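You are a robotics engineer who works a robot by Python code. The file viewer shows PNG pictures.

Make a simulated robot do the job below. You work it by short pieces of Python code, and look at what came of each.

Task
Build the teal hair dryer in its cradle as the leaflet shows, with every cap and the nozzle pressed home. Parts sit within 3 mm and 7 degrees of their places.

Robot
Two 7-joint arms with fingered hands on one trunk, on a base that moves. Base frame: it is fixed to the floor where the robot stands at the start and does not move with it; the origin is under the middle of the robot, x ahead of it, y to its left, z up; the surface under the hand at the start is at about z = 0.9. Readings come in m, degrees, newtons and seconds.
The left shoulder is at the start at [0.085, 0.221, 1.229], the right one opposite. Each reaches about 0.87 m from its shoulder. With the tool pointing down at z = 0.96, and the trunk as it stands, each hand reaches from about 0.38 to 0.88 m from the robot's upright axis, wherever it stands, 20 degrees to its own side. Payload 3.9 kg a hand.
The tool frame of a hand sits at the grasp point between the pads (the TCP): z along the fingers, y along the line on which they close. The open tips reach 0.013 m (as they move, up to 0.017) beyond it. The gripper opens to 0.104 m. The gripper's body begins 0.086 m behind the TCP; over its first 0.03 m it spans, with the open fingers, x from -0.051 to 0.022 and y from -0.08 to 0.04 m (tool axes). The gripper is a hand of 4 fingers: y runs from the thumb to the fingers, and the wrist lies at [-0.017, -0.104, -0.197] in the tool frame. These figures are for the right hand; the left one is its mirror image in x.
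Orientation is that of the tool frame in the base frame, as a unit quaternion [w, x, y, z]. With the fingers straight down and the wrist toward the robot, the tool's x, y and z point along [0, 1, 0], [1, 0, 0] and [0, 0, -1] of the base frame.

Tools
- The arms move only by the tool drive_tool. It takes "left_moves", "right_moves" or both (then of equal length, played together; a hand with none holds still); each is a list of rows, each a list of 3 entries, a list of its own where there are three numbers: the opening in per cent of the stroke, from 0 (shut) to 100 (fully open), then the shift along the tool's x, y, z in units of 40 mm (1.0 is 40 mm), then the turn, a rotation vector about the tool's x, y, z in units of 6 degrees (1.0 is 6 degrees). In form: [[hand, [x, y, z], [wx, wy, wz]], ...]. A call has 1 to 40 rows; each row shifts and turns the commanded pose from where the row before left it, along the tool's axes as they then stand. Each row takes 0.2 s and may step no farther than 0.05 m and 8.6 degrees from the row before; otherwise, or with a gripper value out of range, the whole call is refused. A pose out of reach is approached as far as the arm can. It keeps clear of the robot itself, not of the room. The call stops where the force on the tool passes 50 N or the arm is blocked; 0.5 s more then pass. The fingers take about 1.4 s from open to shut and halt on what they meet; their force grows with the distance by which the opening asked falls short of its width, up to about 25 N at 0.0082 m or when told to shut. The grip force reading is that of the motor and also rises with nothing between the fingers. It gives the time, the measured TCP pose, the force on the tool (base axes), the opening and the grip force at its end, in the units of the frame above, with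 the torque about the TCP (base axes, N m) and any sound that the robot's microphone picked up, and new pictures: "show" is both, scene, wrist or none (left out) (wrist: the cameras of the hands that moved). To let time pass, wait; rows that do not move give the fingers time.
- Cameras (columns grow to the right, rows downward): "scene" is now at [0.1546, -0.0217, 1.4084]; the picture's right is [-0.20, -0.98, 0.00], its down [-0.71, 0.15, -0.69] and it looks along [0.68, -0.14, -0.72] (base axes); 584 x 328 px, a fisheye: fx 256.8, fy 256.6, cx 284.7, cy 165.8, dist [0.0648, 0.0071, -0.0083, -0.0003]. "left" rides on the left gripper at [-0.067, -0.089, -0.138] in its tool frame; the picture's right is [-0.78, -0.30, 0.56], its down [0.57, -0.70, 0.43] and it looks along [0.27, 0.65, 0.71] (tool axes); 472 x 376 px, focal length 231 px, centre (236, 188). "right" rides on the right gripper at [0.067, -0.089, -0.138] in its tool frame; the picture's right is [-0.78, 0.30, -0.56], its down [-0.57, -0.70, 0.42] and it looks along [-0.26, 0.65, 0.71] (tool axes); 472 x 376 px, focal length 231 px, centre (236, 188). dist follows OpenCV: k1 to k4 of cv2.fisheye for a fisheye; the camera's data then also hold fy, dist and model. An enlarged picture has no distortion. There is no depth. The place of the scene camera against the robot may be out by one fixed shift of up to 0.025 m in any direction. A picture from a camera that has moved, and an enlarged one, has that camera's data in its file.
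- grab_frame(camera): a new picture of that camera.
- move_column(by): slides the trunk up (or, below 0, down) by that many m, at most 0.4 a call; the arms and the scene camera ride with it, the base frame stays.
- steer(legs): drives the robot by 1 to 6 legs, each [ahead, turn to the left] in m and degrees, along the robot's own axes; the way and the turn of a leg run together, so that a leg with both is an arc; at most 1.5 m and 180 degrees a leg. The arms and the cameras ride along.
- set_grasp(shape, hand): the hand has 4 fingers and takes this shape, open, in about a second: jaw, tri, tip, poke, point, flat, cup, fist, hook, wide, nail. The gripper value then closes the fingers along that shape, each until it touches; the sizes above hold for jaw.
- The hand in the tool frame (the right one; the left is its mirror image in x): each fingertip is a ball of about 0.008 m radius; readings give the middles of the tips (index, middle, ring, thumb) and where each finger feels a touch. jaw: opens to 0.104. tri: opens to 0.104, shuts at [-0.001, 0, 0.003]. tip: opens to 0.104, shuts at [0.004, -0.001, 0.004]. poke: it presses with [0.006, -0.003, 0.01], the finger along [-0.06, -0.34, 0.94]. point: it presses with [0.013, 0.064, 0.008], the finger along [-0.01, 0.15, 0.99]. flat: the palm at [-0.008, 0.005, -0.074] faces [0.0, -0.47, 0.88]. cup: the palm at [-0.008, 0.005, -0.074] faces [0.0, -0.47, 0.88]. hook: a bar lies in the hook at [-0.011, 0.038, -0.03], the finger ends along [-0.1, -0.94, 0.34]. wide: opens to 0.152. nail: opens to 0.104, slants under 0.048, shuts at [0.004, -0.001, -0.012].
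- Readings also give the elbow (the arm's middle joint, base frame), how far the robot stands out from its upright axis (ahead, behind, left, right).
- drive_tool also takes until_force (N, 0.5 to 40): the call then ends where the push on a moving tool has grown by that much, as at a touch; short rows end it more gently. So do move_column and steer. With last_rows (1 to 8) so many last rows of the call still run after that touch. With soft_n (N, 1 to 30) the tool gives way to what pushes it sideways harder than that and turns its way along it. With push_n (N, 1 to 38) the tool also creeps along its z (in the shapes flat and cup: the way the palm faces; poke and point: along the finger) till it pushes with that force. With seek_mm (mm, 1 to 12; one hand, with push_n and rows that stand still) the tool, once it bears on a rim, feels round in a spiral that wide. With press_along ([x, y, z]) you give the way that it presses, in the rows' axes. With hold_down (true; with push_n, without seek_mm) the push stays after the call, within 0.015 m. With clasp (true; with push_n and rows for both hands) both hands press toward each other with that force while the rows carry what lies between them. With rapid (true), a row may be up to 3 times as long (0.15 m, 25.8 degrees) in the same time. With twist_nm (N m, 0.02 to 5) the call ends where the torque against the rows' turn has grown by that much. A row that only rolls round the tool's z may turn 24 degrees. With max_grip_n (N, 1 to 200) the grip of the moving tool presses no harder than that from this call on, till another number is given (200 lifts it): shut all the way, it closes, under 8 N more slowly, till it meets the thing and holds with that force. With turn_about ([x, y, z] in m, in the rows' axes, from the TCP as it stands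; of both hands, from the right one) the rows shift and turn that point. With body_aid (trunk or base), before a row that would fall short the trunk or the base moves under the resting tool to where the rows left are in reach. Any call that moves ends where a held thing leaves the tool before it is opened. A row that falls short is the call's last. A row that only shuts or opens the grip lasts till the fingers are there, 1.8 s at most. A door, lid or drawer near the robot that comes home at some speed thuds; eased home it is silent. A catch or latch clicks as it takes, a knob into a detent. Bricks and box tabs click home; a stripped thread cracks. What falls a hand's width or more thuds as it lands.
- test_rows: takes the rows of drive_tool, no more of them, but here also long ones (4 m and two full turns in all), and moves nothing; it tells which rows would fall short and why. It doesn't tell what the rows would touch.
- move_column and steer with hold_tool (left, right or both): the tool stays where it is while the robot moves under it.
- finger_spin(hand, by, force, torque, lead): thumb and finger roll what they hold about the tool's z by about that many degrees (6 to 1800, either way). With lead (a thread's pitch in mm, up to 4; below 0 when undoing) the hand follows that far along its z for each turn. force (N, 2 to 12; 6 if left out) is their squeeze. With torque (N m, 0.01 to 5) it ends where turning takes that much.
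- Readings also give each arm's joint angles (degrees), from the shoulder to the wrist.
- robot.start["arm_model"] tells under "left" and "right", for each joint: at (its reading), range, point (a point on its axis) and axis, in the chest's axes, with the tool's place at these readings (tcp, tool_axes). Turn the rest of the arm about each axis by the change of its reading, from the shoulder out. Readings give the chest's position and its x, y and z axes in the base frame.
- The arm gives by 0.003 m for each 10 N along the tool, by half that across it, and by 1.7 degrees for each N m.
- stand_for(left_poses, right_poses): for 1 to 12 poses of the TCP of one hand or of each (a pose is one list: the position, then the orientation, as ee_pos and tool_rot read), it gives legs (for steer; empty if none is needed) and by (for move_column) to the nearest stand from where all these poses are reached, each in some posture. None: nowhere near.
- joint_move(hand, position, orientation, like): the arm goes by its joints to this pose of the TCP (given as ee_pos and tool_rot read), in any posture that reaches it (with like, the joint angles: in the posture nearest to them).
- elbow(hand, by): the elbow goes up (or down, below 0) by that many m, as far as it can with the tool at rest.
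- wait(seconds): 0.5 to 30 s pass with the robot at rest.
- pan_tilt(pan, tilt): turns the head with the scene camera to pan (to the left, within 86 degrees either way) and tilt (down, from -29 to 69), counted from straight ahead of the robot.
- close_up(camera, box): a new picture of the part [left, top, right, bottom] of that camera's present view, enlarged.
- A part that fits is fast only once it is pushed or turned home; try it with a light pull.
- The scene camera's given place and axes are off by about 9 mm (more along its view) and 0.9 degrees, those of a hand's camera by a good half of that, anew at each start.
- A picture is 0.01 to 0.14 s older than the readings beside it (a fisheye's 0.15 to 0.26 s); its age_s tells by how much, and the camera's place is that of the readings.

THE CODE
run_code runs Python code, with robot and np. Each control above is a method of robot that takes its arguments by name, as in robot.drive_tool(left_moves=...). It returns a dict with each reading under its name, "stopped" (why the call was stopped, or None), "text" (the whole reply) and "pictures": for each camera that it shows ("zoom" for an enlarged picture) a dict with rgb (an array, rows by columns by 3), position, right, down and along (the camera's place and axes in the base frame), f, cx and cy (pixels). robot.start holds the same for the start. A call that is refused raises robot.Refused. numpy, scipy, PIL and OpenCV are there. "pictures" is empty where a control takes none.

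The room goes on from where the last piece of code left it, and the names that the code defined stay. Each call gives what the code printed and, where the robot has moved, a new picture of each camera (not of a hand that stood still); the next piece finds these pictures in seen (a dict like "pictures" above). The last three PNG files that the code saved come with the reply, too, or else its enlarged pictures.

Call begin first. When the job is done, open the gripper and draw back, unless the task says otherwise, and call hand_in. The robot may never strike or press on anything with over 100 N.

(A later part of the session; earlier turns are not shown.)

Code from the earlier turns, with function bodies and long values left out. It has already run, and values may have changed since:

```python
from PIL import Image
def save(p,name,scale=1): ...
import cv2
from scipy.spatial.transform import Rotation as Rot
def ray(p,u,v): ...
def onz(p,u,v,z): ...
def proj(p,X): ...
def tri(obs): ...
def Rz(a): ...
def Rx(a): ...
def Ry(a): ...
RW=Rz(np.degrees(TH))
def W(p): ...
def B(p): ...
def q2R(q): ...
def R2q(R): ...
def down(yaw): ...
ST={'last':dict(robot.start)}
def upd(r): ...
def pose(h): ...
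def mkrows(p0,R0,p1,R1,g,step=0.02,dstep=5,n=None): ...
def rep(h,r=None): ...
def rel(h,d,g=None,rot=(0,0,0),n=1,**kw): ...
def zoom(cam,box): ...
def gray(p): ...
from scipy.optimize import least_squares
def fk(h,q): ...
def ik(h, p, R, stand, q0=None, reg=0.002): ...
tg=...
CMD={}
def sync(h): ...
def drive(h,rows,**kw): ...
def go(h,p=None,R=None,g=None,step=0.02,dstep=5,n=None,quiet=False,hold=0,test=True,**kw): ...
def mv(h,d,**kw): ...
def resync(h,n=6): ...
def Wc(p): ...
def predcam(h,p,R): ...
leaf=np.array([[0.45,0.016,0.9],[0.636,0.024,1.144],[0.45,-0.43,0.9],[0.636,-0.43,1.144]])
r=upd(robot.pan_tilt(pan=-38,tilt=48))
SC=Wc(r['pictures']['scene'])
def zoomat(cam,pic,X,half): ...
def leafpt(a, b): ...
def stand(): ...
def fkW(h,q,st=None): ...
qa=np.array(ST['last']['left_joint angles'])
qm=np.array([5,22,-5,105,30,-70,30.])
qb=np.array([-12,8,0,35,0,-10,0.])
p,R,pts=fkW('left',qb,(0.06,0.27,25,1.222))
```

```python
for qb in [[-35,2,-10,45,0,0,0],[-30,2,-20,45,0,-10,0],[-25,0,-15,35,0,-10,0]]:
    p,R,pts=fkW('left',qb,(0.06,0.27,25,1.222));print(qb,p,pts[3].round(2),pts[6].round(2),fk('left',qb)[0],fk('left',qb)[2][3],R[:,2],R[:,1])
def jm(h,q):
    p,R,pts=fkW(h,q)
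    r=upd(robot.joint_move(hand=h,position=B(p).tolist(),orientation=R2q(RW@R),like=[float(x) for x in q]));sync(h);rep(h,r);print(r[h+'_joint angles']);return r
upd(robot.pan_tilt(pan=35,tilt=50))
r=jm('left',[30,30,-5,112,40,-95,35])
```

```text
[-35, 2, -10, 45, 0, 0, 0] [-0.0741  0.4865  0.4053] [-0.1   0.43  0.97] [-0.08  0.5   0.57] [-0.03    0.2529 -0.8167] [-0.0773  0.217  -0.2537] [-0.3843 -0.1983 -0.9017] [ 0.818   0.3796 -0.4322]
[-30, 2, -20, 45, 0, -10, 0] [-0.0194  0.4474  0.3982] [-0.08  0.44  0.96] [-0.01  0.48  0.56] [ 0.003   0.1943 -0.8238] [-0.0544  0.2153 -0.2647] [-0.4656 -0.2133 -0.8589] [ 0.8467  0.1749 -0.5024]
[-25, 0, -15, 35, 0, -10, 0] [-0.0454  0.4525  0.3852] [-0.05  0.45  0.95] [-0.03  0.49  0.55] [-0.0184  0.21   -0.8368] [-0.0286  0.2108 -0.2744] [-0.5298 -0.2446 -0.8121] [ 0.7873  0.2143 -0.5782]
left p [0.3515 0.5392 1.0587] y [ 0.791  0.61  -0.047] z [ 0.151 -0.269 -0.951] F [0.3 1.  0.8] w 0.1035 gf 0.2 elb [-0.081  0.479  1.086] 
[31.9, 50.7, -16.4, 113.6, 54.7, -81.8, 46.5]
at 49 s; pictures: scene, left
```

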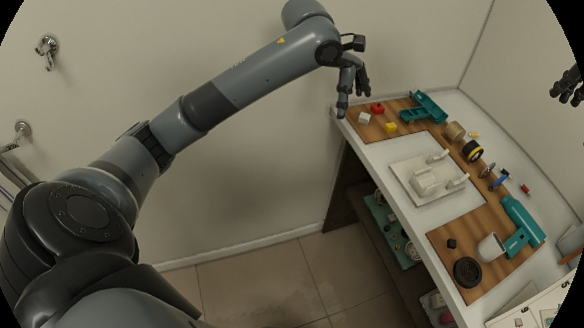

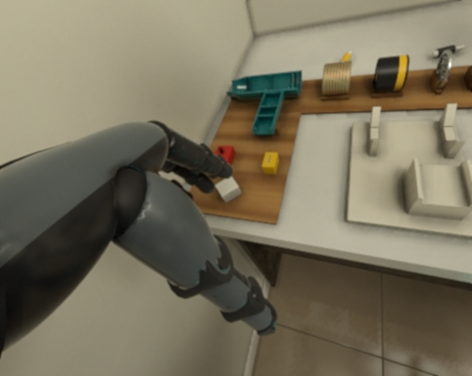

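```python
go('left',[0.22,0.5,1.0])
upd(robot.elbow(hand='left',by=-0.15));rep('left');print(ST['last']['left_joint angles'])
r=upd(robot.pan_tilt(pan=80,tilt=45));SL=Wc(r['pictures']['scene']);save(SL,'a.png',2)
```

```text
left p [0.2188 0.5002 0.9999] y [ 0.791  0.61  -0.045] z [ 0.153 -0.269 -0.951] F [0.2 0.8 0.5] w 0.1035 gf 0.1 elb [-0.216  0.416  1.055] 
left p [0.2186 0.5004 0.9994] y [ 0.791  0.61  -0.047] z [ 0.153 -0.271 -0.95 ] F [ 0.  -0.2  1.4] w 0.1035 gf 0.1 elb [-0.093  0.323  0.951] 
[5.2, 17.2, 8.0, 134.4, 33.4, -101.6, 21.3]
at 54 s; pictures: scene, left, a.png
```

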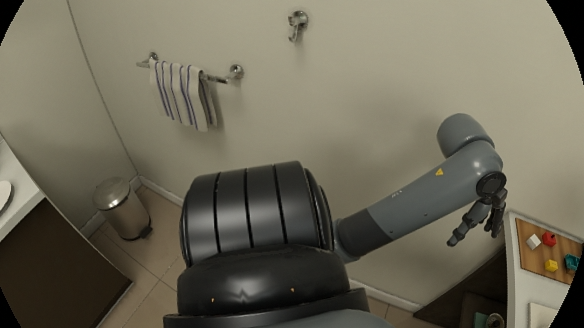

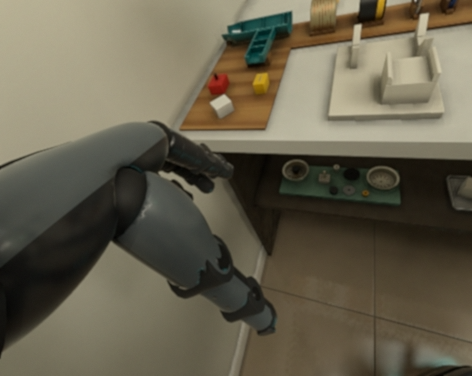

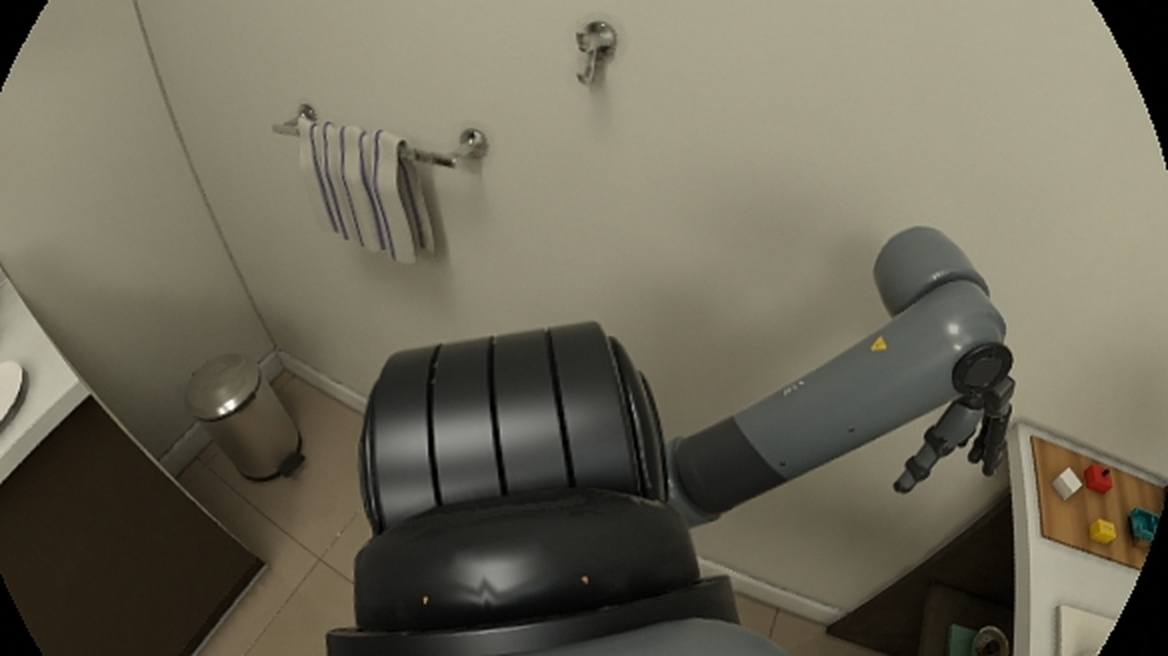

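```python
def onplane(p,u,v,ax,val):
    d=ray(p,u,v);o=np.array(p['position']);return o+d*(val-o[ax])/d[ax]
for uv in [(598,38),(472,143),(305,115)]: print(onplane(SL,uv[0]/2,uv[1]/2,1,0.74))
qa=np.array(ST['last']['left_joint angles']);qb=np.array([-28,8,-12,55,0,-10,0.])
p,R,pts=fkW('left',qb,(0.06,0.27,25,1.222));print(p,pts.round(2),fk('left',qb)[0])
for t in [0.25,0.5,0.75,1.0]:
    p,R,pts=fkW('left',qa+(qb-qa)*t);print(p)
    try: go('left',p,R,g=20,step=0.03,dstep=6)
    except RuntimeError as e: print(e);break
    print(ST['last']['left_joint angles'])
```

```text
[-0.3004  0.74    1.2554]
[-0.5213  0.74    1.0631]
[-0.9731  0.74    1.06  ]
[0.0355 0.6006 0.4215] [[ 0.06  0.44  1.22]
 [ 0.02  0.5   1.22]
 [-0.02  0.49  1.15]
 [-0.09  0.48  0.96]
 [-0.07  0.49  0.85]
 [ 0.01  0.59  0.64]
 [ 0.02  0.6   0.59]] [ 0.1175  0.31   -0.8005]
[0.2186 0.5393 0.8367]
left p [0.2161 0.5381 0.8361] y [ 0.714  0.69  -0.116] z [ 0.122 -0.286 -0.95 ] F [0.5 0.5 0.3] w 0.0216 gf 0.0 elb [-0.12   0.284  0.939] 
[-3.5, 14.3, 3.4, 114.9, 25.0, -78.8, 15.5]
[0.1531 0.5252 0.6589]
left p [0.151  0.5239 0.6579] y [ 0.671  0.719 -0.183] z [-0.    -0.246 -0.969] F [-0.3 -0.5 -0.4] w 0.0211 gf 0.1 elb [-0.15   0.246  0.94 ] 
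[-11.8, 12.7, -1.9, 94.9, 17.3, -55.6, 10.2]
[0.0379 0.4485 0.5102]
left p [0.0339 0.449  0.5076] y [ 0.703  0.664 -0.256] z [-0.178 -0.184 -0.967] F [0.2 1.  0.8] w 0.0211 gf 0.1 elb [-0.179  0.213  0.946] 
[-19.6, 12.2, -8.9, 74.2, 9.4, -31.9, 7.0]
[-0.1     0.3153  0.4213]
!! resync None [-0.0011 -0.0047 -0.006 ]
[]
left p [-0.1011  0.3107  0.4153] y [ 0.79   0.51  -0.341] z [-0.319 -0.133 -0.938] F [-0.2  0.6 -0.3] w 0.021 gf 0.0 elb [-0.187  0.169  0.955] 
[-26.9, 8.1, -12.9, 51.9, -2.2, -7.7, 3.0]
at 62 s; pictures: scene, left
```

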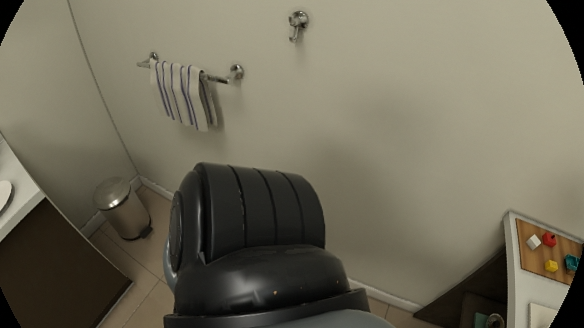

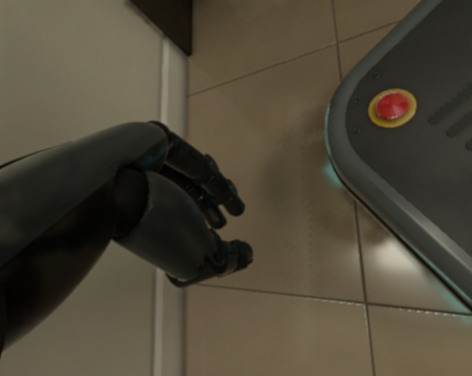

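```python
print(onz(SL,88/2,390/2,0.85),onz(SL,265/2,565/2,0.0))
upd(robot.pan_tilt(pan=-10,tilt=50))
def steer(legs,**kw):
    s0=stand();r=upd(robot.steer(legs=legs,**kw));s1=stand()
    Rd=Rz(s1[2]-s0[2])
    for h in CMD:
        p,R=CMD[h];CMD[h]=(Rd@(p-[s0[0],s0[1],0])+[s1[0],s1[1],0],Rd@R)
    print(np.round(s1,4),r['stopped'],r['stands out'],r['robot x, y, heading']);return r
r=steer([[0,-30],[-0.16,0]]);rep('right');print(CMD['right'][0])
```

```text
[-0.9617  0.0851  0.85  ] [-1.0124  0.0717  0.    ]
[-0.1666 -0.0262  9.2665  1.2214] None [0.621, 0.242, 0.355, 0.512] [-0.1455, 0.0778, -29.1]
right p [ 0.3951 -0.0884  1.2622] y [0.935 0.354 0.   ] z [ 0.  0. -1.] F [-0.8 -0.4  0. ] w 0.1035 gf 0.0 elb [ 0.181 -0.416  1.274] 
[ 0.3945 -0.086   1.26  ]
at 67 s; pictures: scene, right, left
```

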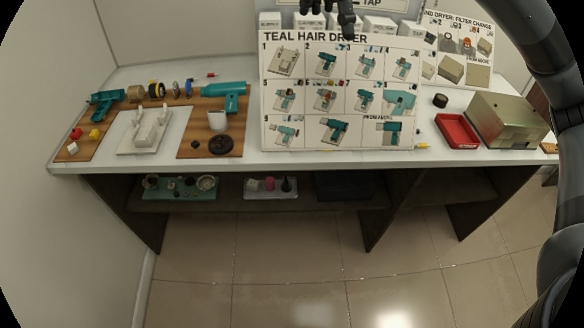

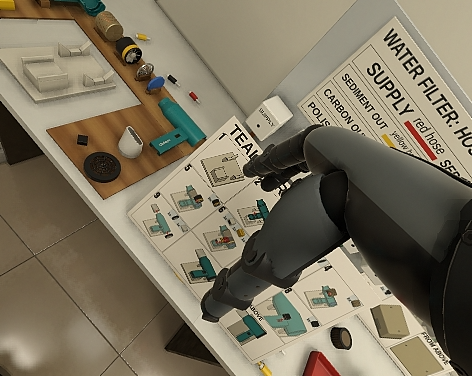

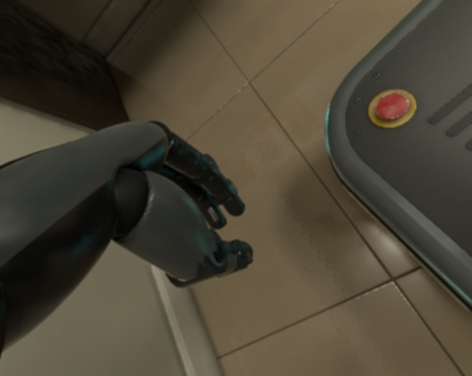

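```python
z=zoom('scene',[365,85,425,150]);save(z,'z0.png',1.6)
z=zoom('scene',[345,48,420,90]);save(z,'z1.png',1.6)
s=stand();d=np.array([0.06,0.27])-s[:2];a=np.degrees(np.arctan2(d[1],d[0]));print(a,np.linalg.norm(d))
r=steer([[0,a-s[2]],[float(np.linalg.norm(d))-0.1,0]]);rep('right');rep('left')
```

```text
52.58158678509424 0.37295301135179265
[ 0.0041  0.1969 53.0089  1.2232] None [0.627, 0.241, 0.355, 0.511] [0.1205, 0.1512, 14.7]
right p [0.4511 0.5415 1.2586] y [ 0.43   0.903 -0.004] z [-0.002 -0.004 -1.   ] F [ 0.9 -0.2  0.3] w 0.1035 gf 0.1 elb [0.518 0.149 1.273] 
left p [-0.1733  0.4712  0.4168] y [ 0.632  0.693 -0.346] z [-0.277 -0.215 -0.937] F [ 0.5 -0.3  0.2] w 0.021 gf 0.0 elb [-0.223  0.31   0.951]
at 71 s; pictures: scene, right, left, z0.png, z1.png
```

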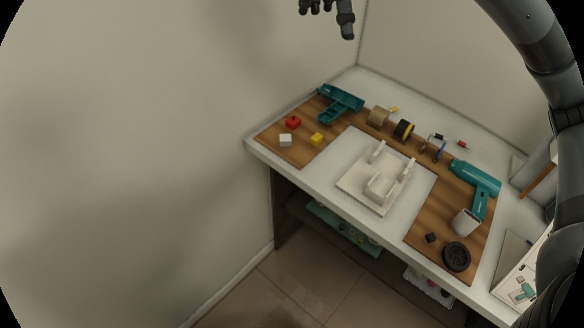

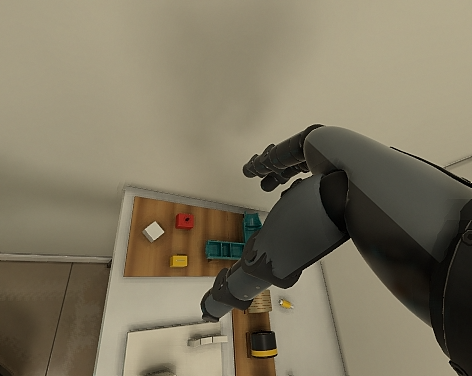

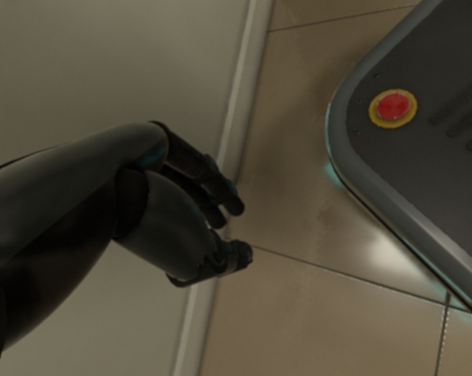

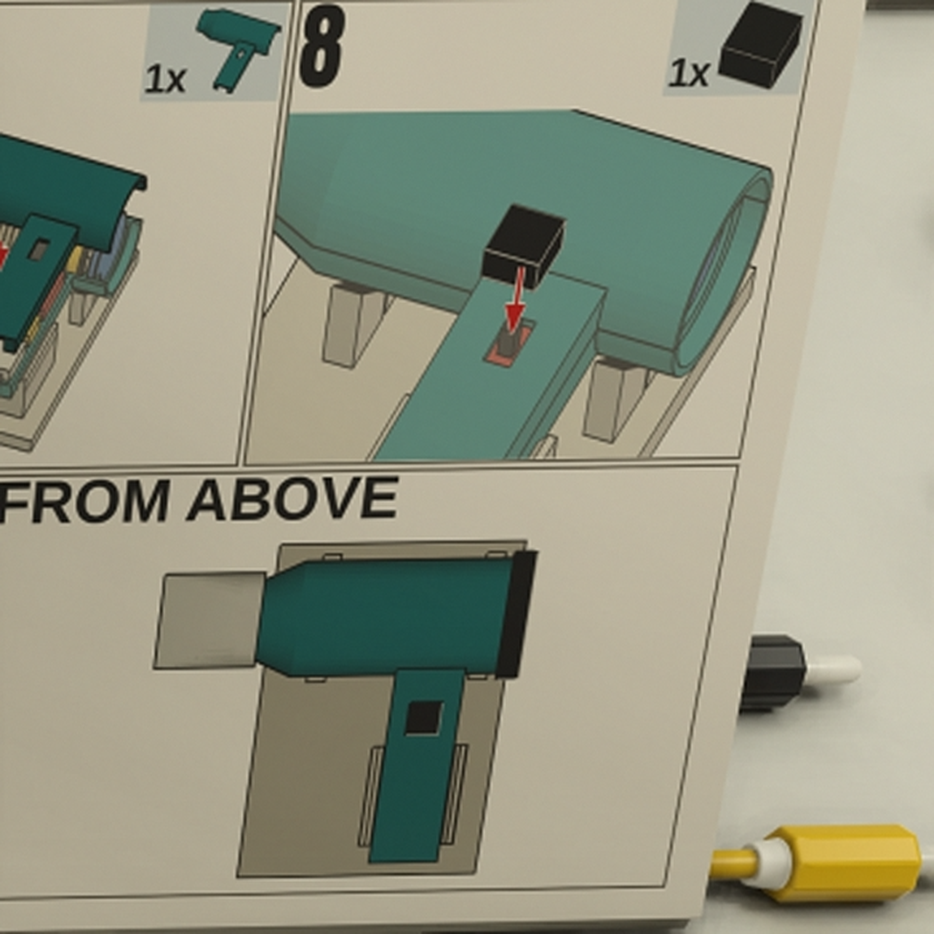

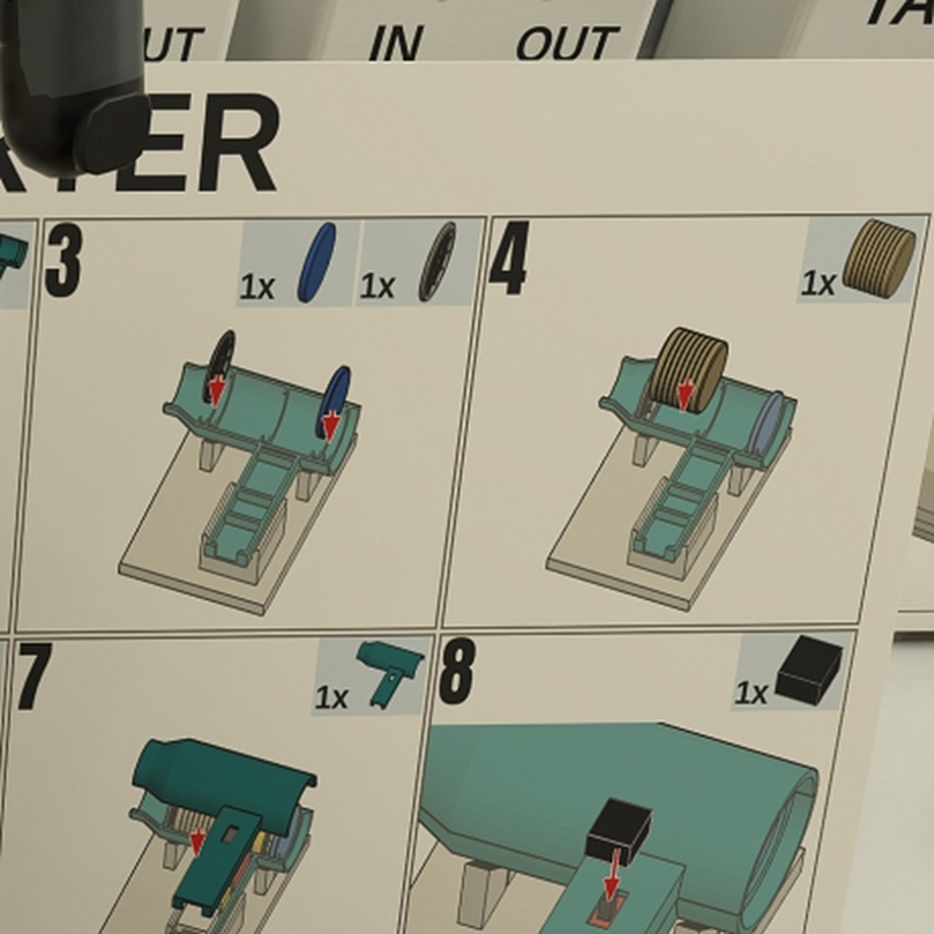

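```python
r=steer([[0.09,0],[0,-28]]);rep('right');rep('left')
resync('right',8)
r=upd(robot.pan_tilt(pan=-6,tilt=50));save(r['pictures']['scene'],'a.png',2)
```

```text
[ 0.0559  0.2665 25.3269  1.2213] None [0.624, 0.24, 0.355, 0.511] [0.2074, 0.1721, -13.1]
right p [0.6137 0.3628 1.2611] y [ 0.8    0.6   -0.001] z [-0.    -0.002 -1.   ] F [ 0.6 -0.1 -0.2] w 0.1035 gf 0.1 elb [ 0.495 -0.008  1.276] 
left p [0.0289 0.5922 0.4165] y [ 0.883  0.321 -0.342] z [-0.342 -0.061 -0.938] F [-0.5 -0.4 -0.3] w 0.021 gf 0.0 elb [-0.089  0.472  0.952] 
[0.6119 0.3625 1.2605] [0.0008 0.0006 0.0006] [0.07 0.07 0.06]
at 79 s; pictures: scene, right, left, a.png
```

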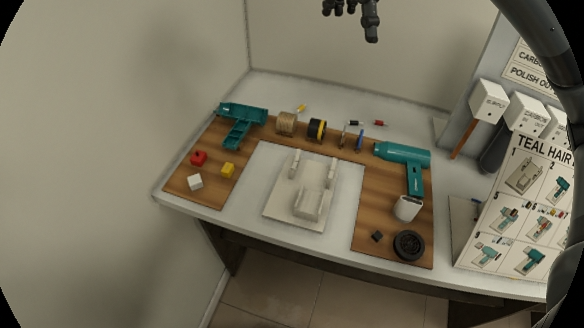

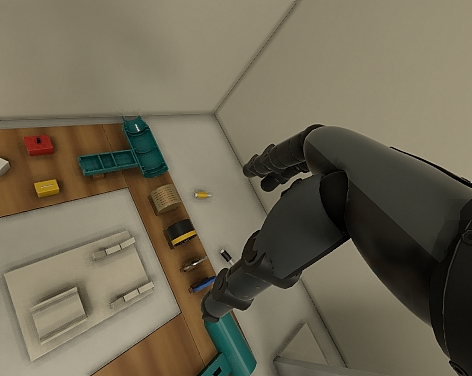

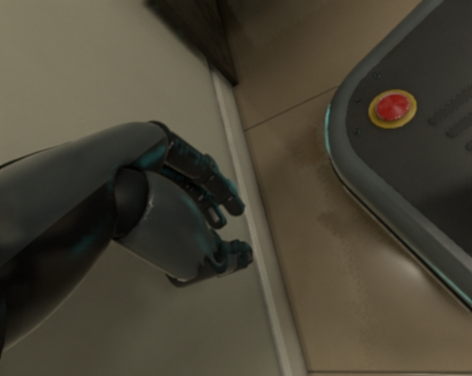

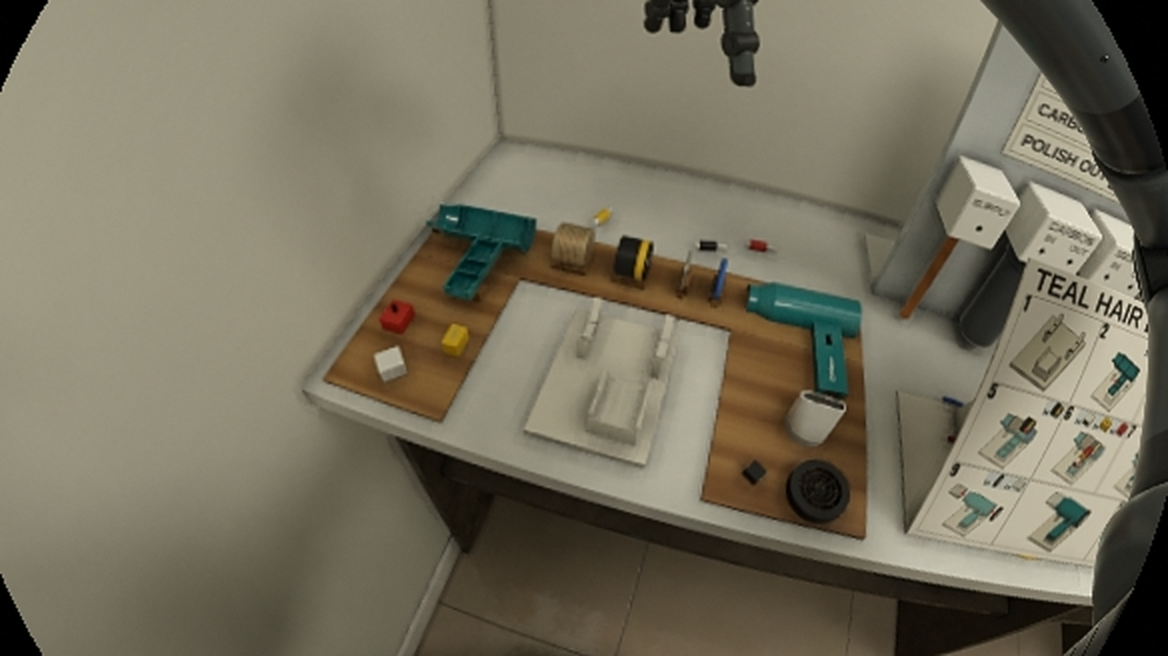

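```python
def hires(cam,box,k):
    # pinhole mosaic of a hand camera's box, enlarged k times
    l,t,r_,b=box;l=max(l,0);t=max(t,0);r_=min(r_,472);b=min(b,376)
    l,t,r_,b=int(l),int(t),int(np.ceil(r_)),int(np.ceil(b))
    tw,th=int(472/k),int(376/k)
    xs=np.linspace(l,max(l,r_-tw),max(1,int(np.ceil((r_-l-2)/(tw-2))))).round().astype(int)
    ys=np.linspace(t,max(t,b-th),max(1,int(np.ceil((b-t-2)/(th-2))))).round().astype(int)
    Wd,H=int((r_-l)*k),int((b-t)*k);out=np.zeros((H,Wd,3),np.uint8)
    f=231.2*k;cx=(236-l)*k;cy=(188-t)*k
    for y in ys:
        for x in xs:
            x=min(x,472-tw);y=min(y,376-th)
            z=zoom(cam,[x,y,x+tw,y+th]);s=f/z['f']
            M=np.array([[s,0,cx-s*z['cx']+0.5*(s-1)],[0,s,cy-s*z['cy']+0.5*(s-1)]])
            im=cv2.warpAffine(z['rgb'],M,(Wd,H),flags=cv2.INTER_CUBIC,borderMode=cv2.BORDER_REPLICATE)
            m=cv2.warpAffine(np.ones(z['rgb'].shape[:2],np.uint8),M,(Wd,H),flags=cv2.INTER_NEAREST)>0
            out[m]=im[m]
    v=Wc(z);v.update(rgb=out,f=f,cx=cx,cy=cy,cam=cam,tool=(CMD[cam][0].copy(),CMD[cam][1].copy()),read=pose(cam),q=ST['last'][cam+'_joint angles']);return v
cr=np.array([[u,v,z] for u in(0.44,0.64) for v in(0.31,0.47) for z in(0.9,0.94)])
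def bbox(h,pts,m=6):
    uv=proj(predcam(h,*CMD[h]),pts);return [uv[:,0].min()-m,uv[:,1].min()-m,uv[:,0].max()+m,uv[:,1].max()+m]
CV=[]
go('right',[0.56,0.30,1.06],down(80),g=100)
print(bbox('right',cr));v=hires('right',bbox('right',cr),3);CV.append(v);save(v,'a.png',1.5)
```

```text
right p [0.56   0.3008 1.0606] y [ 0.174  0.985 -0.003] z [ 0.003 -0.003 -1.   ] F [ 0.5 -0.2  0.5] w 0.1035 gf 0.2 elb [ 0.408 -0.123  1.236] 
[np.float64(58.13265394386755), np.float64(106.81434739093046), np.float64(258.2204391658261), np.float64(286.0668974076094)]
at 82 s; pictures: scene, right, a.png
```

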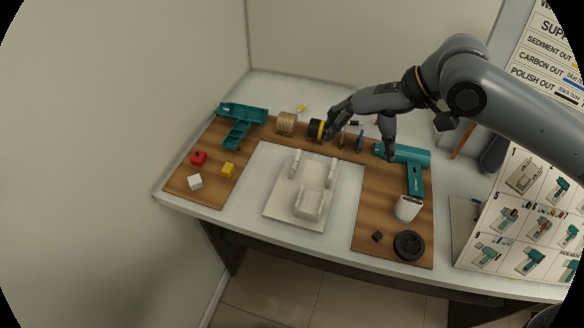

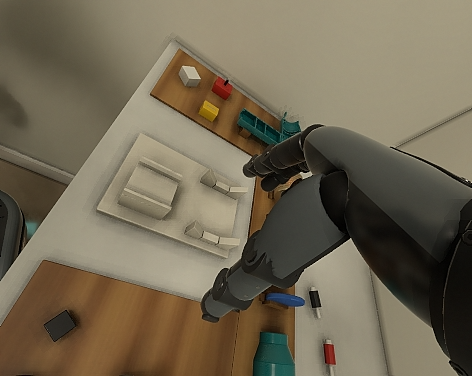

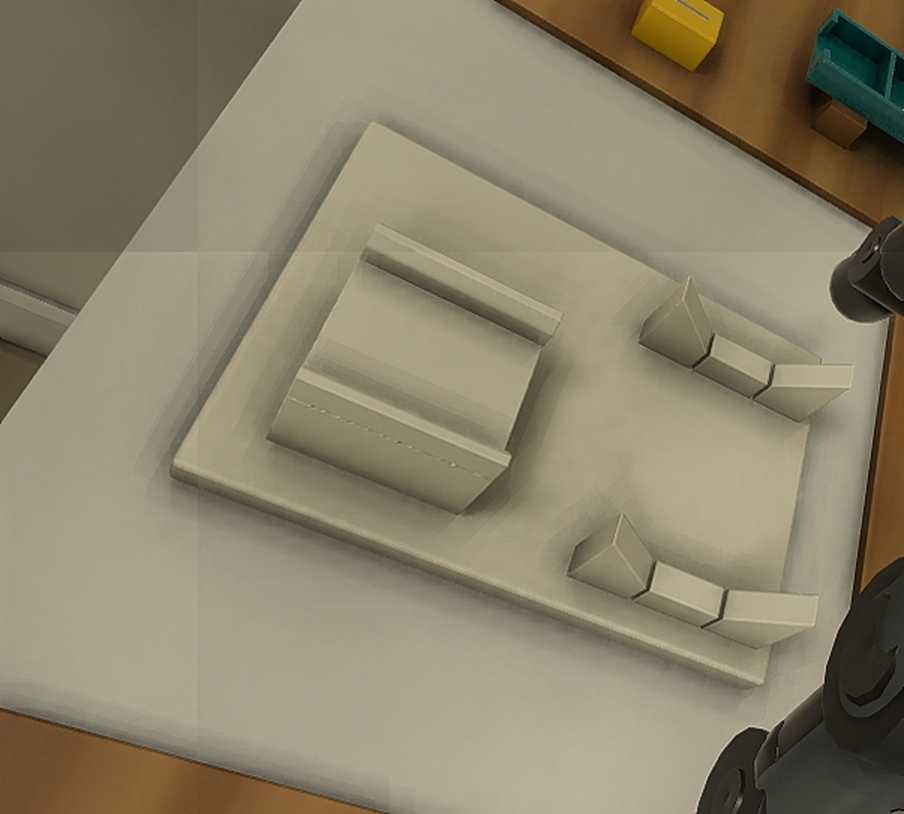

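```python
CV=[hires('right',[0,0,472,376],3)]
for p,R in [([0.58,0.36,1.06],down(110)),([0.6,0.45,1.06],Rx(-20)@down(90)),([0.56,0.48,1.05],down(60)),([0.55,0.45,1.08],down(15)),([0.56,0.40,1.06],Ry(15)@down(-10)),([0.6,0.33,1.14],Ry(-15)@down(45)),([0.52,0.33,1.04],Ry(-15)@down(45))]:
    try: go('right',p,R)
    except RuntimeError as e: print(e);continue
    CV.append(hires('right',[0,0,472,376],3))
def sheet(ims,name,cols=3,w=472):
    ims=[cv2.resize(i,(w,int(i.shape[0]*w/i.shape[1])),interpolation=cv2.INTER_AREA if i.shape[1]>w else cv2.INTER_CUBIC) for i in ims]
    H=max(i.shape[0] for i in ims);rows=int(np.ceil(len(ims)/cols));o=np.zeros((rows*H,cols*w,3),np.uint8)
    for k,i in enumerate(ims): o[k//cols*H:k//cols*H+i.shape[0],k%cols*w:k%cols*w+w]=i
    Image.fromarray(o).save(name)
sheet([v['rgb'] for v in CV],'a.png',3,400)
```

```text
right p [0.5782 0.3604 1.058 ] y [-0.34  0.94 -0.  ] z [-0.002 -0.001 -1.   ] F [-0.6  0.6  0.3] w 0.1035 gf 0.0 elb [ 0.477 -0.038  1.179] 
right p [0.5993 0.451  1.0592] y [-0.     0.941 -0.339] z [ 0.001 -0.339 -0.941] F [ 0.3 -0.2  0.7] w 0.1035 gf 0.0 elb [0.518 0.096 1.199] 
right p [0.5583 0.4793 1.049 ] y [0.495 0.869 0.   ] z [ 0.  0. -1.] F [-0.5  0.2  0.4] w 0.1035 gf 0.1 elb [0.505 0.042 1.161] 
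right p [0.5486 0.4515 1.0803] y [ 0.966  0.257 -0.001] z [-0.001 -0.002 -1.   ] F [0.2 0.4 0.6] w 0.1035 gf 0.0 elb [0.512 0.079 1.171] 
right p [0.561  0.4009 1.0582] y [ 0.952 -0.174 -0.252] z [-0.256  0.001 -0.967] F [-0.3  0.  -0.3] w 0.1035 gf 0.1 elb [0.517 0.05  1.249] 
right p [0.5987 0.3305 1.1396] y [0.681 0.709 0.182] z [ 0.256  0.001 -0.967] F [ 0.6 -0.1 -0.1] w 0.1035 gf 0.0 elb [ 0.429 -0.105  1.287] 
right hand would fall short: row 7 (row 7: the arm would meet the robot's body; short by 0.013 m and 0.0 degrees; another posture of the arm reaches the last pose; with body_aid the robot looks for a place from which the rows are in reach)
right fingertips at the last pose, as now bent (base frame): [[0.669, -0.044, 1.046], [0.673, -0.067, 1.049], [0.674, -0.089, 1.058], [0.554, -0.071, 1.028]]
at 94 s; pictures: scene, right, a.png
```

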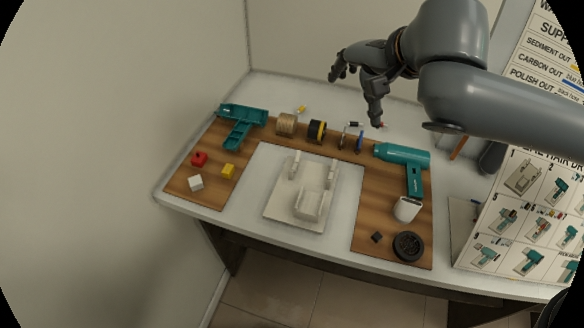

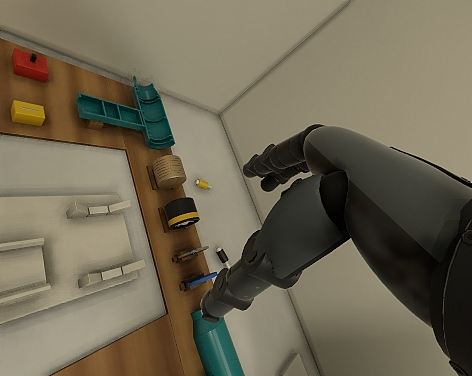

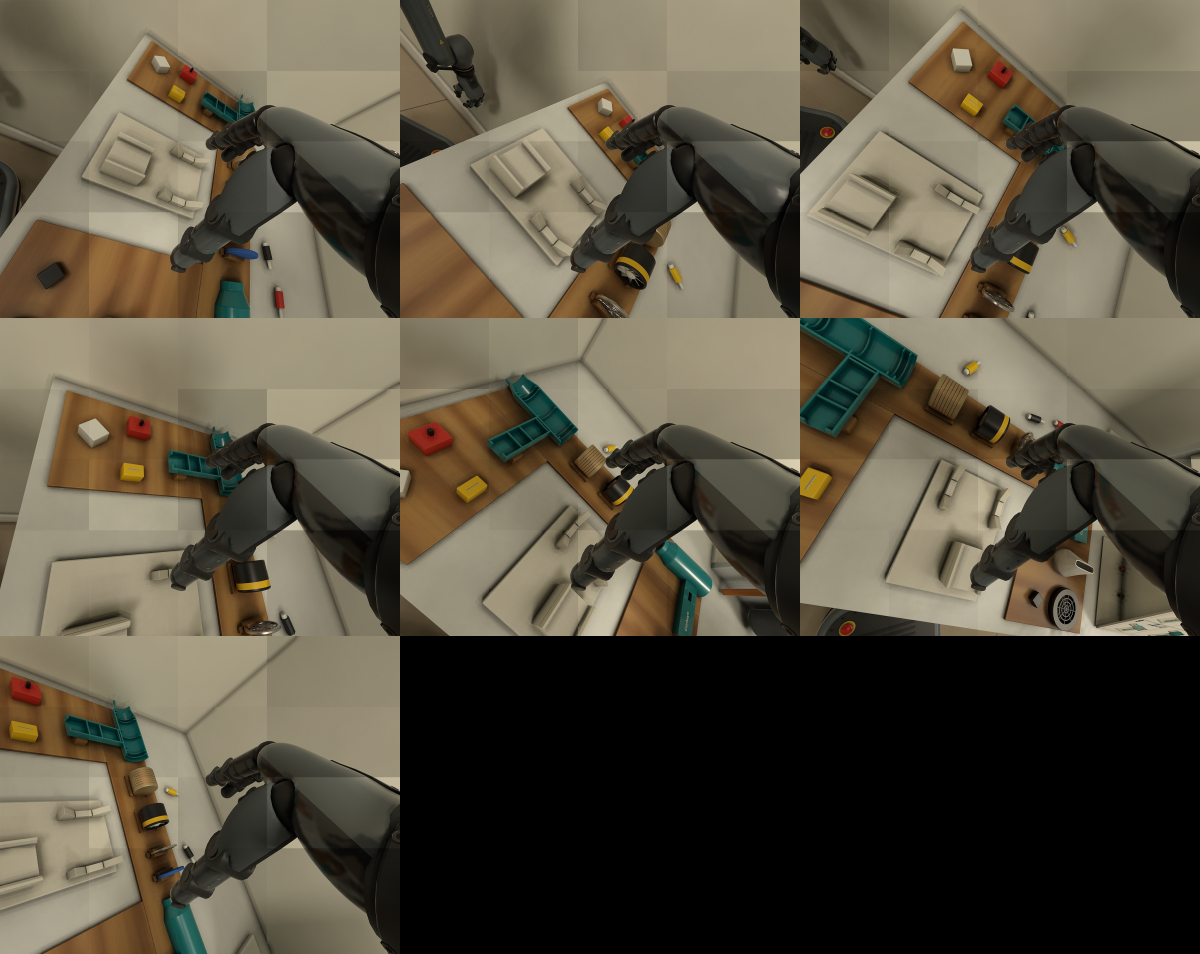

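```python
def crop(v,box,s=1):
    l,t,r_,b=[int(round(x)) for x in box];H,Wd=v['rgb'].shape[:2];l=max(l,0);t=max(t,0);r_=min(r_,Wd);b=min(b,H)
    im=v['rgb'][t:b,l:r_]
    if s=='auto': s=900/max(im.shape[:2])
    if s!=1: im=cv2.warpAffine(im,np.array([[s,0,0.5*(s-1)],[0,s,0.5*(s-1)]]),(int(im.shape[1]*s),int(im.shape[0]*s)),flags=cv2.INTER_CUBIC)
    o=dict(v);o.update(rgb=im,f=v['f']*s,cx=(v['cx']-l)*s,cy=(v['cy']-t)*s,src=(l,t,s));return o
def cropX(v,pts,m=10,s='auto'):
    uv=proj(v,pts);return crop(v,[uv[:,0].min()-m,uv[:,1].min()-m,uv[:,0].max()+m,uv[:,1].max()+m],s)
def enh(im,g=1.0):
    lab=cv2.cvtColor(im,cv2.COLOR_RGB2LAB);lab[...,0]=cv2.createCLAHE(2.5*g,(4,4)).apply(lab[...,0]);return cv2.cvtColor(lab,cv2.COLOR_LAB2RGB)
def show(v,name,e=True):
    Image.fromarray(enh(v['rgb']) if e else v['rgb']).save(name)
A0=v
A2=cropX(CV[2],cr);A5=cropX(CV[5],cr);A1=cropX(CV[1],cr)
show(A2,'a.png');show(A5,'b.png');show(A1,'c.png')
```

```text
at 94 s; pictures: a.png, b.png, c.png
```

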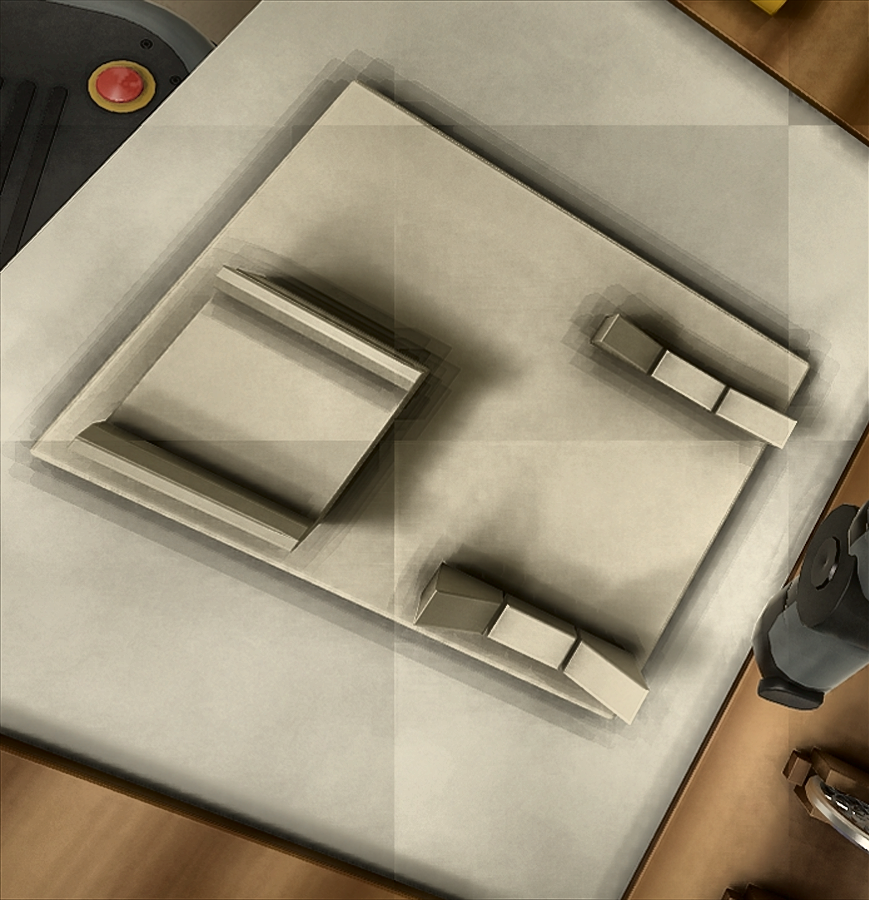

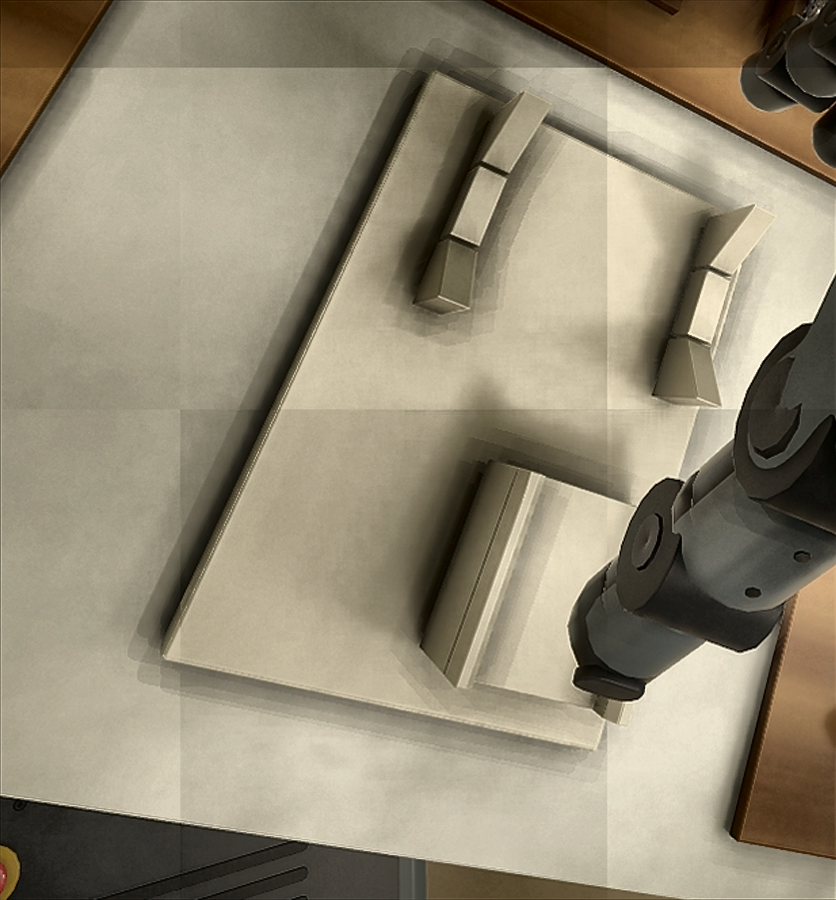

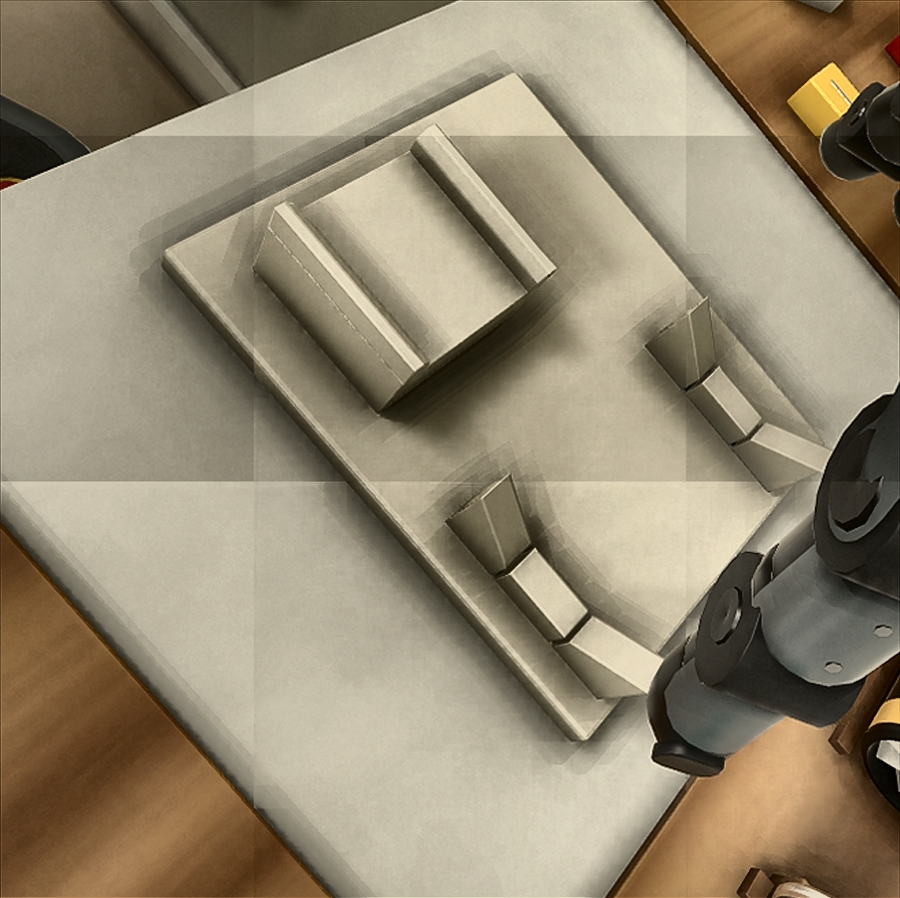

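```python
A0s=dict(A0);A0s.update(f=A0['f']*1.5,cx=A0['cx']*1.5,cy=A0['cy']*1.5)
obs=[(A0s,dict(PFL=(373,123),PFR=(173,461),PBR=(764,678),PBL=(821,359),LNl=(690,277),LFl=(851,365),LFr=(850,386),RNl=(622,513),RNr=(615,543),RFl=(817,594),RFr=(816,626))),
(A2,dict(PFL=(354,81),PFR=(32,452),PBL=(809,363),PBR=(613,717),LFl=(797,421),LFr=(785,446),RFl=(648,691),RFr=(630,723),RNl=(444,564),LNl=(615,313))),
(A5,dict(PFL=(165,657),PFR=(595,747),PBL=(434,72),LFl=(524,91),LFr=(549,103),RFl=(755,204),RFr=(774,213),LNl=(438,296),RNl=(697,399),RNr=(720,406))),
(A1,dict(PFL=(515,73),PFR=(166,252),PBR=(583,737),LNl=(707,297),RNl=(510,474),RNr=(481,490)))]
names=sorted({n for v,o in obs for n in o})
# nominal mount from the stored views
Ms=[];cs=[]
for v in CV:
    p,R=v['read'];Ms.append(R.T@np.array([v['right'],v['down'],v['along']]).T);cs.append(R.T@(v['position']-p))
print(np.mean(cs,0),np.std(cs,0));Mn=Rot.from_matrix(Ms).mean().as_matrix();print(Mn.T, np.degrees((Rot.from_matrix(Ms)*Rot.from_matrix(Mn).inv()).as_rotvec()).round(2))
for n in names: 
    X,e=tri([(v,*o[n]) for v,o in obs if n in o]);print(n,X,np.round(np.array(e)*1000,1))
for v in CV: print(((v['read'][0]-v['tool'][0])*1000).round(1),np.degrees(Rot.from_matrix(v['read'][1]@v['tool'][1].T).as_rotvec()).round(2),((fkW('right',v['q'])[0]-v['tool'][0])*1000).round(1),np.degrees(Rot.from_matrix(fkW('right',v['q'])[1]@v['tool'][1].T).as_rotvec()).round(2))
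```

```text
[ 0.0665 -0.0886 -0.1386] [0.0005 0.0009 0.0006]
[[-0.7758  0.2962 -0.5571]
 [-0.5725 -0.7016  0.4242]
 [-0.2652  0.6481  0.7139]] [[-0.07  0.03  0.  ]
 [ 0.05 -0.1  -0.04]
 [ 0.12  0.01 -0.01]
 [ 0.04  0.12  0.04]
 [-0.14  0.01 -0.06]
 [ 0.02 -0.02 -0.  ]
 [-0.02 -0.05  0.07]]
LFl [0.6233 0.4381 0.9604] [3.1 7.2 5.9]
LFr [0.624 0.43  0.96 ] [2.9 7.2 5.7]
LNl [0.5587 0.4366 0.9615] [3.1 6.8 6.5 3.4]
PBL [0.6274 0.4599 0.9305] [3.2 7.9 6.1]
PBR [0.632  0.3422 0.9141] [4.  1.5 3.8]
PFL [0.4591 0.4558 0.9304] [3.6 7.3 7.6 4.6]
PFR [0.4607 0.3353 0.9258] [3.7 7.7 8.1 4.6]
RFl [0.6258 0.3558 0.958 ] [2.8 7.3 6.6]
RFr [0.627  0.3469 0.9565] [2.5 7.4 6.2]
RNl [0.5603 0.3564 0.9566] [ 4.2 11.2  9.1  3.4]
RNr [0.5599 0.343  0.9627] [2.7 5.5 5.3]
[-0.   0.8  0.6] [-0.19 -0.17 -0.01] [-1.6  1.2  0.2] [-0.08 -0.09  0.04]
[-1.8  0.4 -2. ] [-0.06  0.1  -0.12] [-1.9 -0.2 -1.3] [-0.16 -0.03 -0.07]
[-0.7  1.  -0.8] [ 0.16 -0.06  0.04] [-0.5  0.9 -0.6] [-0.09 -0.03  0.02]
[-1.7 -0.7 -1. ] [0.   0.   0.32] [-1.4  0.4  0.8] [ 0.08 -0.02  0.31]
[-1.4  1.5  0.3] [-0.11  0.04 -0.11] [-0.8  1.2 -2.8] [-0.08 -0.01 -0.05]
[ 1.   0.9 -1.8] [ 0.03 -0.16 -0.01] [-1.2  0.8 -1.3] [ 0.02 -0.15 -0.01]
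[-1.3  0.5 -0.4] [0.03 0.15 0.17] [-1.8  1.1  0.7] [0.12 0.12 0.13]
at 94 s; pictures: none, as the robot has not moved
```

```python
cn=np.mean(cs,0)
def rv(x): return Rot.from_rotvec(x).as_matrix()
def withpose(v,c,M):
    o=dict(v);o.update(position=c,right=M[:,0],down=M[:,1],along=M[:,2]);return o
def toolest(v):
    # blend of command and reading
    p=0.5*(v['tool'][0]+np.array([-0.001,0.0006,-0.0006]))+0.5*v['read'][0]
    R=Rot.from_matrix([v['tool'][1],v['read'][1]]).mean().as_matrix();return p,R
def camof(v,m,dv=np.zeros(6)):
    p,R=toolest(v);p=p+dv[:3];R=rv(dv[3:])@R
    return withpose(v,p+R@(cn+m[:3]),R@rv(m[3:])@Mn)
X0=np.array([tri([(v,*o[n]) for v,o in obs if n in o])[0] for n in names])
def res(x):
    m=x[:6];dv=x[6:6+6*len(obs)].reshape(-1,6);X=x[6+6*len(obs):].reshape(-1,3);out=[m[:3]/0.006,m[3:]/0.01]
    for (v,o),d in zip(obs,dv):
        c=camof(v,m,d);out+=[d[:3]/0.0005,d[3:]/0.0012]
        out.append(((proj(c,X[[names.index(n) for n in o]])-np.array(list(o.values())))/1.5).ravel())
    return np.concatenate(out)
so=least_squares(res,np.r_[np.zeros(6+6*len(obs)),X0.ravel()],loss='soft_l1',x_scale='jac')
x=so.x;print(x[:3]*1000,np.degrees(x[3:6]),so.cost);print((x[6:30].reshape(-1,6)*[1000,1000,1000,57,57,57]).round(2))
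cov=np.linalg.inv(so.jac.T@so.jac);print(np.sqrt(np.diag(cov))[:6]*1000)
for n,X in zip(names,x[30:].reshape(-1,3)): print(n,X)
print(res(x)[6:].round(1))
MOUNT={'right':x[:6].copy()}
```

```text
[ 0.8184 -8.6076  2.3884] [ 0.8551  0.3349 -0.7364] 37.6903330177349
[[-0.11  0.28  0.04  0.02  0.01 -0.  ]
 [ 0.49  0.02 -0.07  0.   -0.02 -0.01]
 [-0.09 -0.    0.06 -0.    0.01 -0.01]
 [-0.15 -0.31 -0.04 -0.02  0.    0.05]]
[1.6707 2.6384 5.1305 5.2646 4.6704 8.498 ]
LFl [0.6226 0.4359 0.9412]
LFr [0.6233 0.4272 0.9411]
LNl [0.5554 0.4339 0.9422]
PBL [0.6268 0.4594 0.9079]
PBR [0.6302 0.3307 0.9086]
PFL [0.4486 0.4536 0.9089]
PFR [0.4524 0.3253 0.9078]
RFl [0.6248 0.3487 0.9422]
RFr [0.6262 0.3394 0.9409]
RNl [0.5588 0.3482 0.9393]
RNr [0.5582 0.3379 0.9421]
[-0.2  0.6  0.1  0.3  0.1 -0.1  0.  -0.7  1.7  0.9 -0.4  1.4 -0.5 -0.4 -0.6 -0.4  1.   0.3  0.2  0.2 -0.  -0.7 -0.7 -1.6  0.9  0.4 -1.  -0.1  1.
  0.  -0.1  0.  -0.3 -0.2  0.2  0.1  0.2 -0.7  0.5  0.7 -0.2  0.1 -0.8 -0.3 -0.9 -0.4  0.  -0.3  1.9 -0.1 -0.9 13.2  2.   0.3 -0.2 -0.   0.1 -0.
  0.1 -0.2  0.1 -0.1  0.1  0.7 -0.1  0.1 -0.2 -0.1  0.1 -0.6 -0.2  0.8  0.9  0.4  0.3 -0.1 -4.4 -4.   0.2  0.3 -0.3 -0.6 -0.1 -0.3  0.   0.8 -0.5
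  0.3 -0.7 -0.4  1.5 -0.5 -0.7 -0.4 -0.2 -0.1  0.4  3.4]
at 94 s; pictures: none, as the robot has not moved
```

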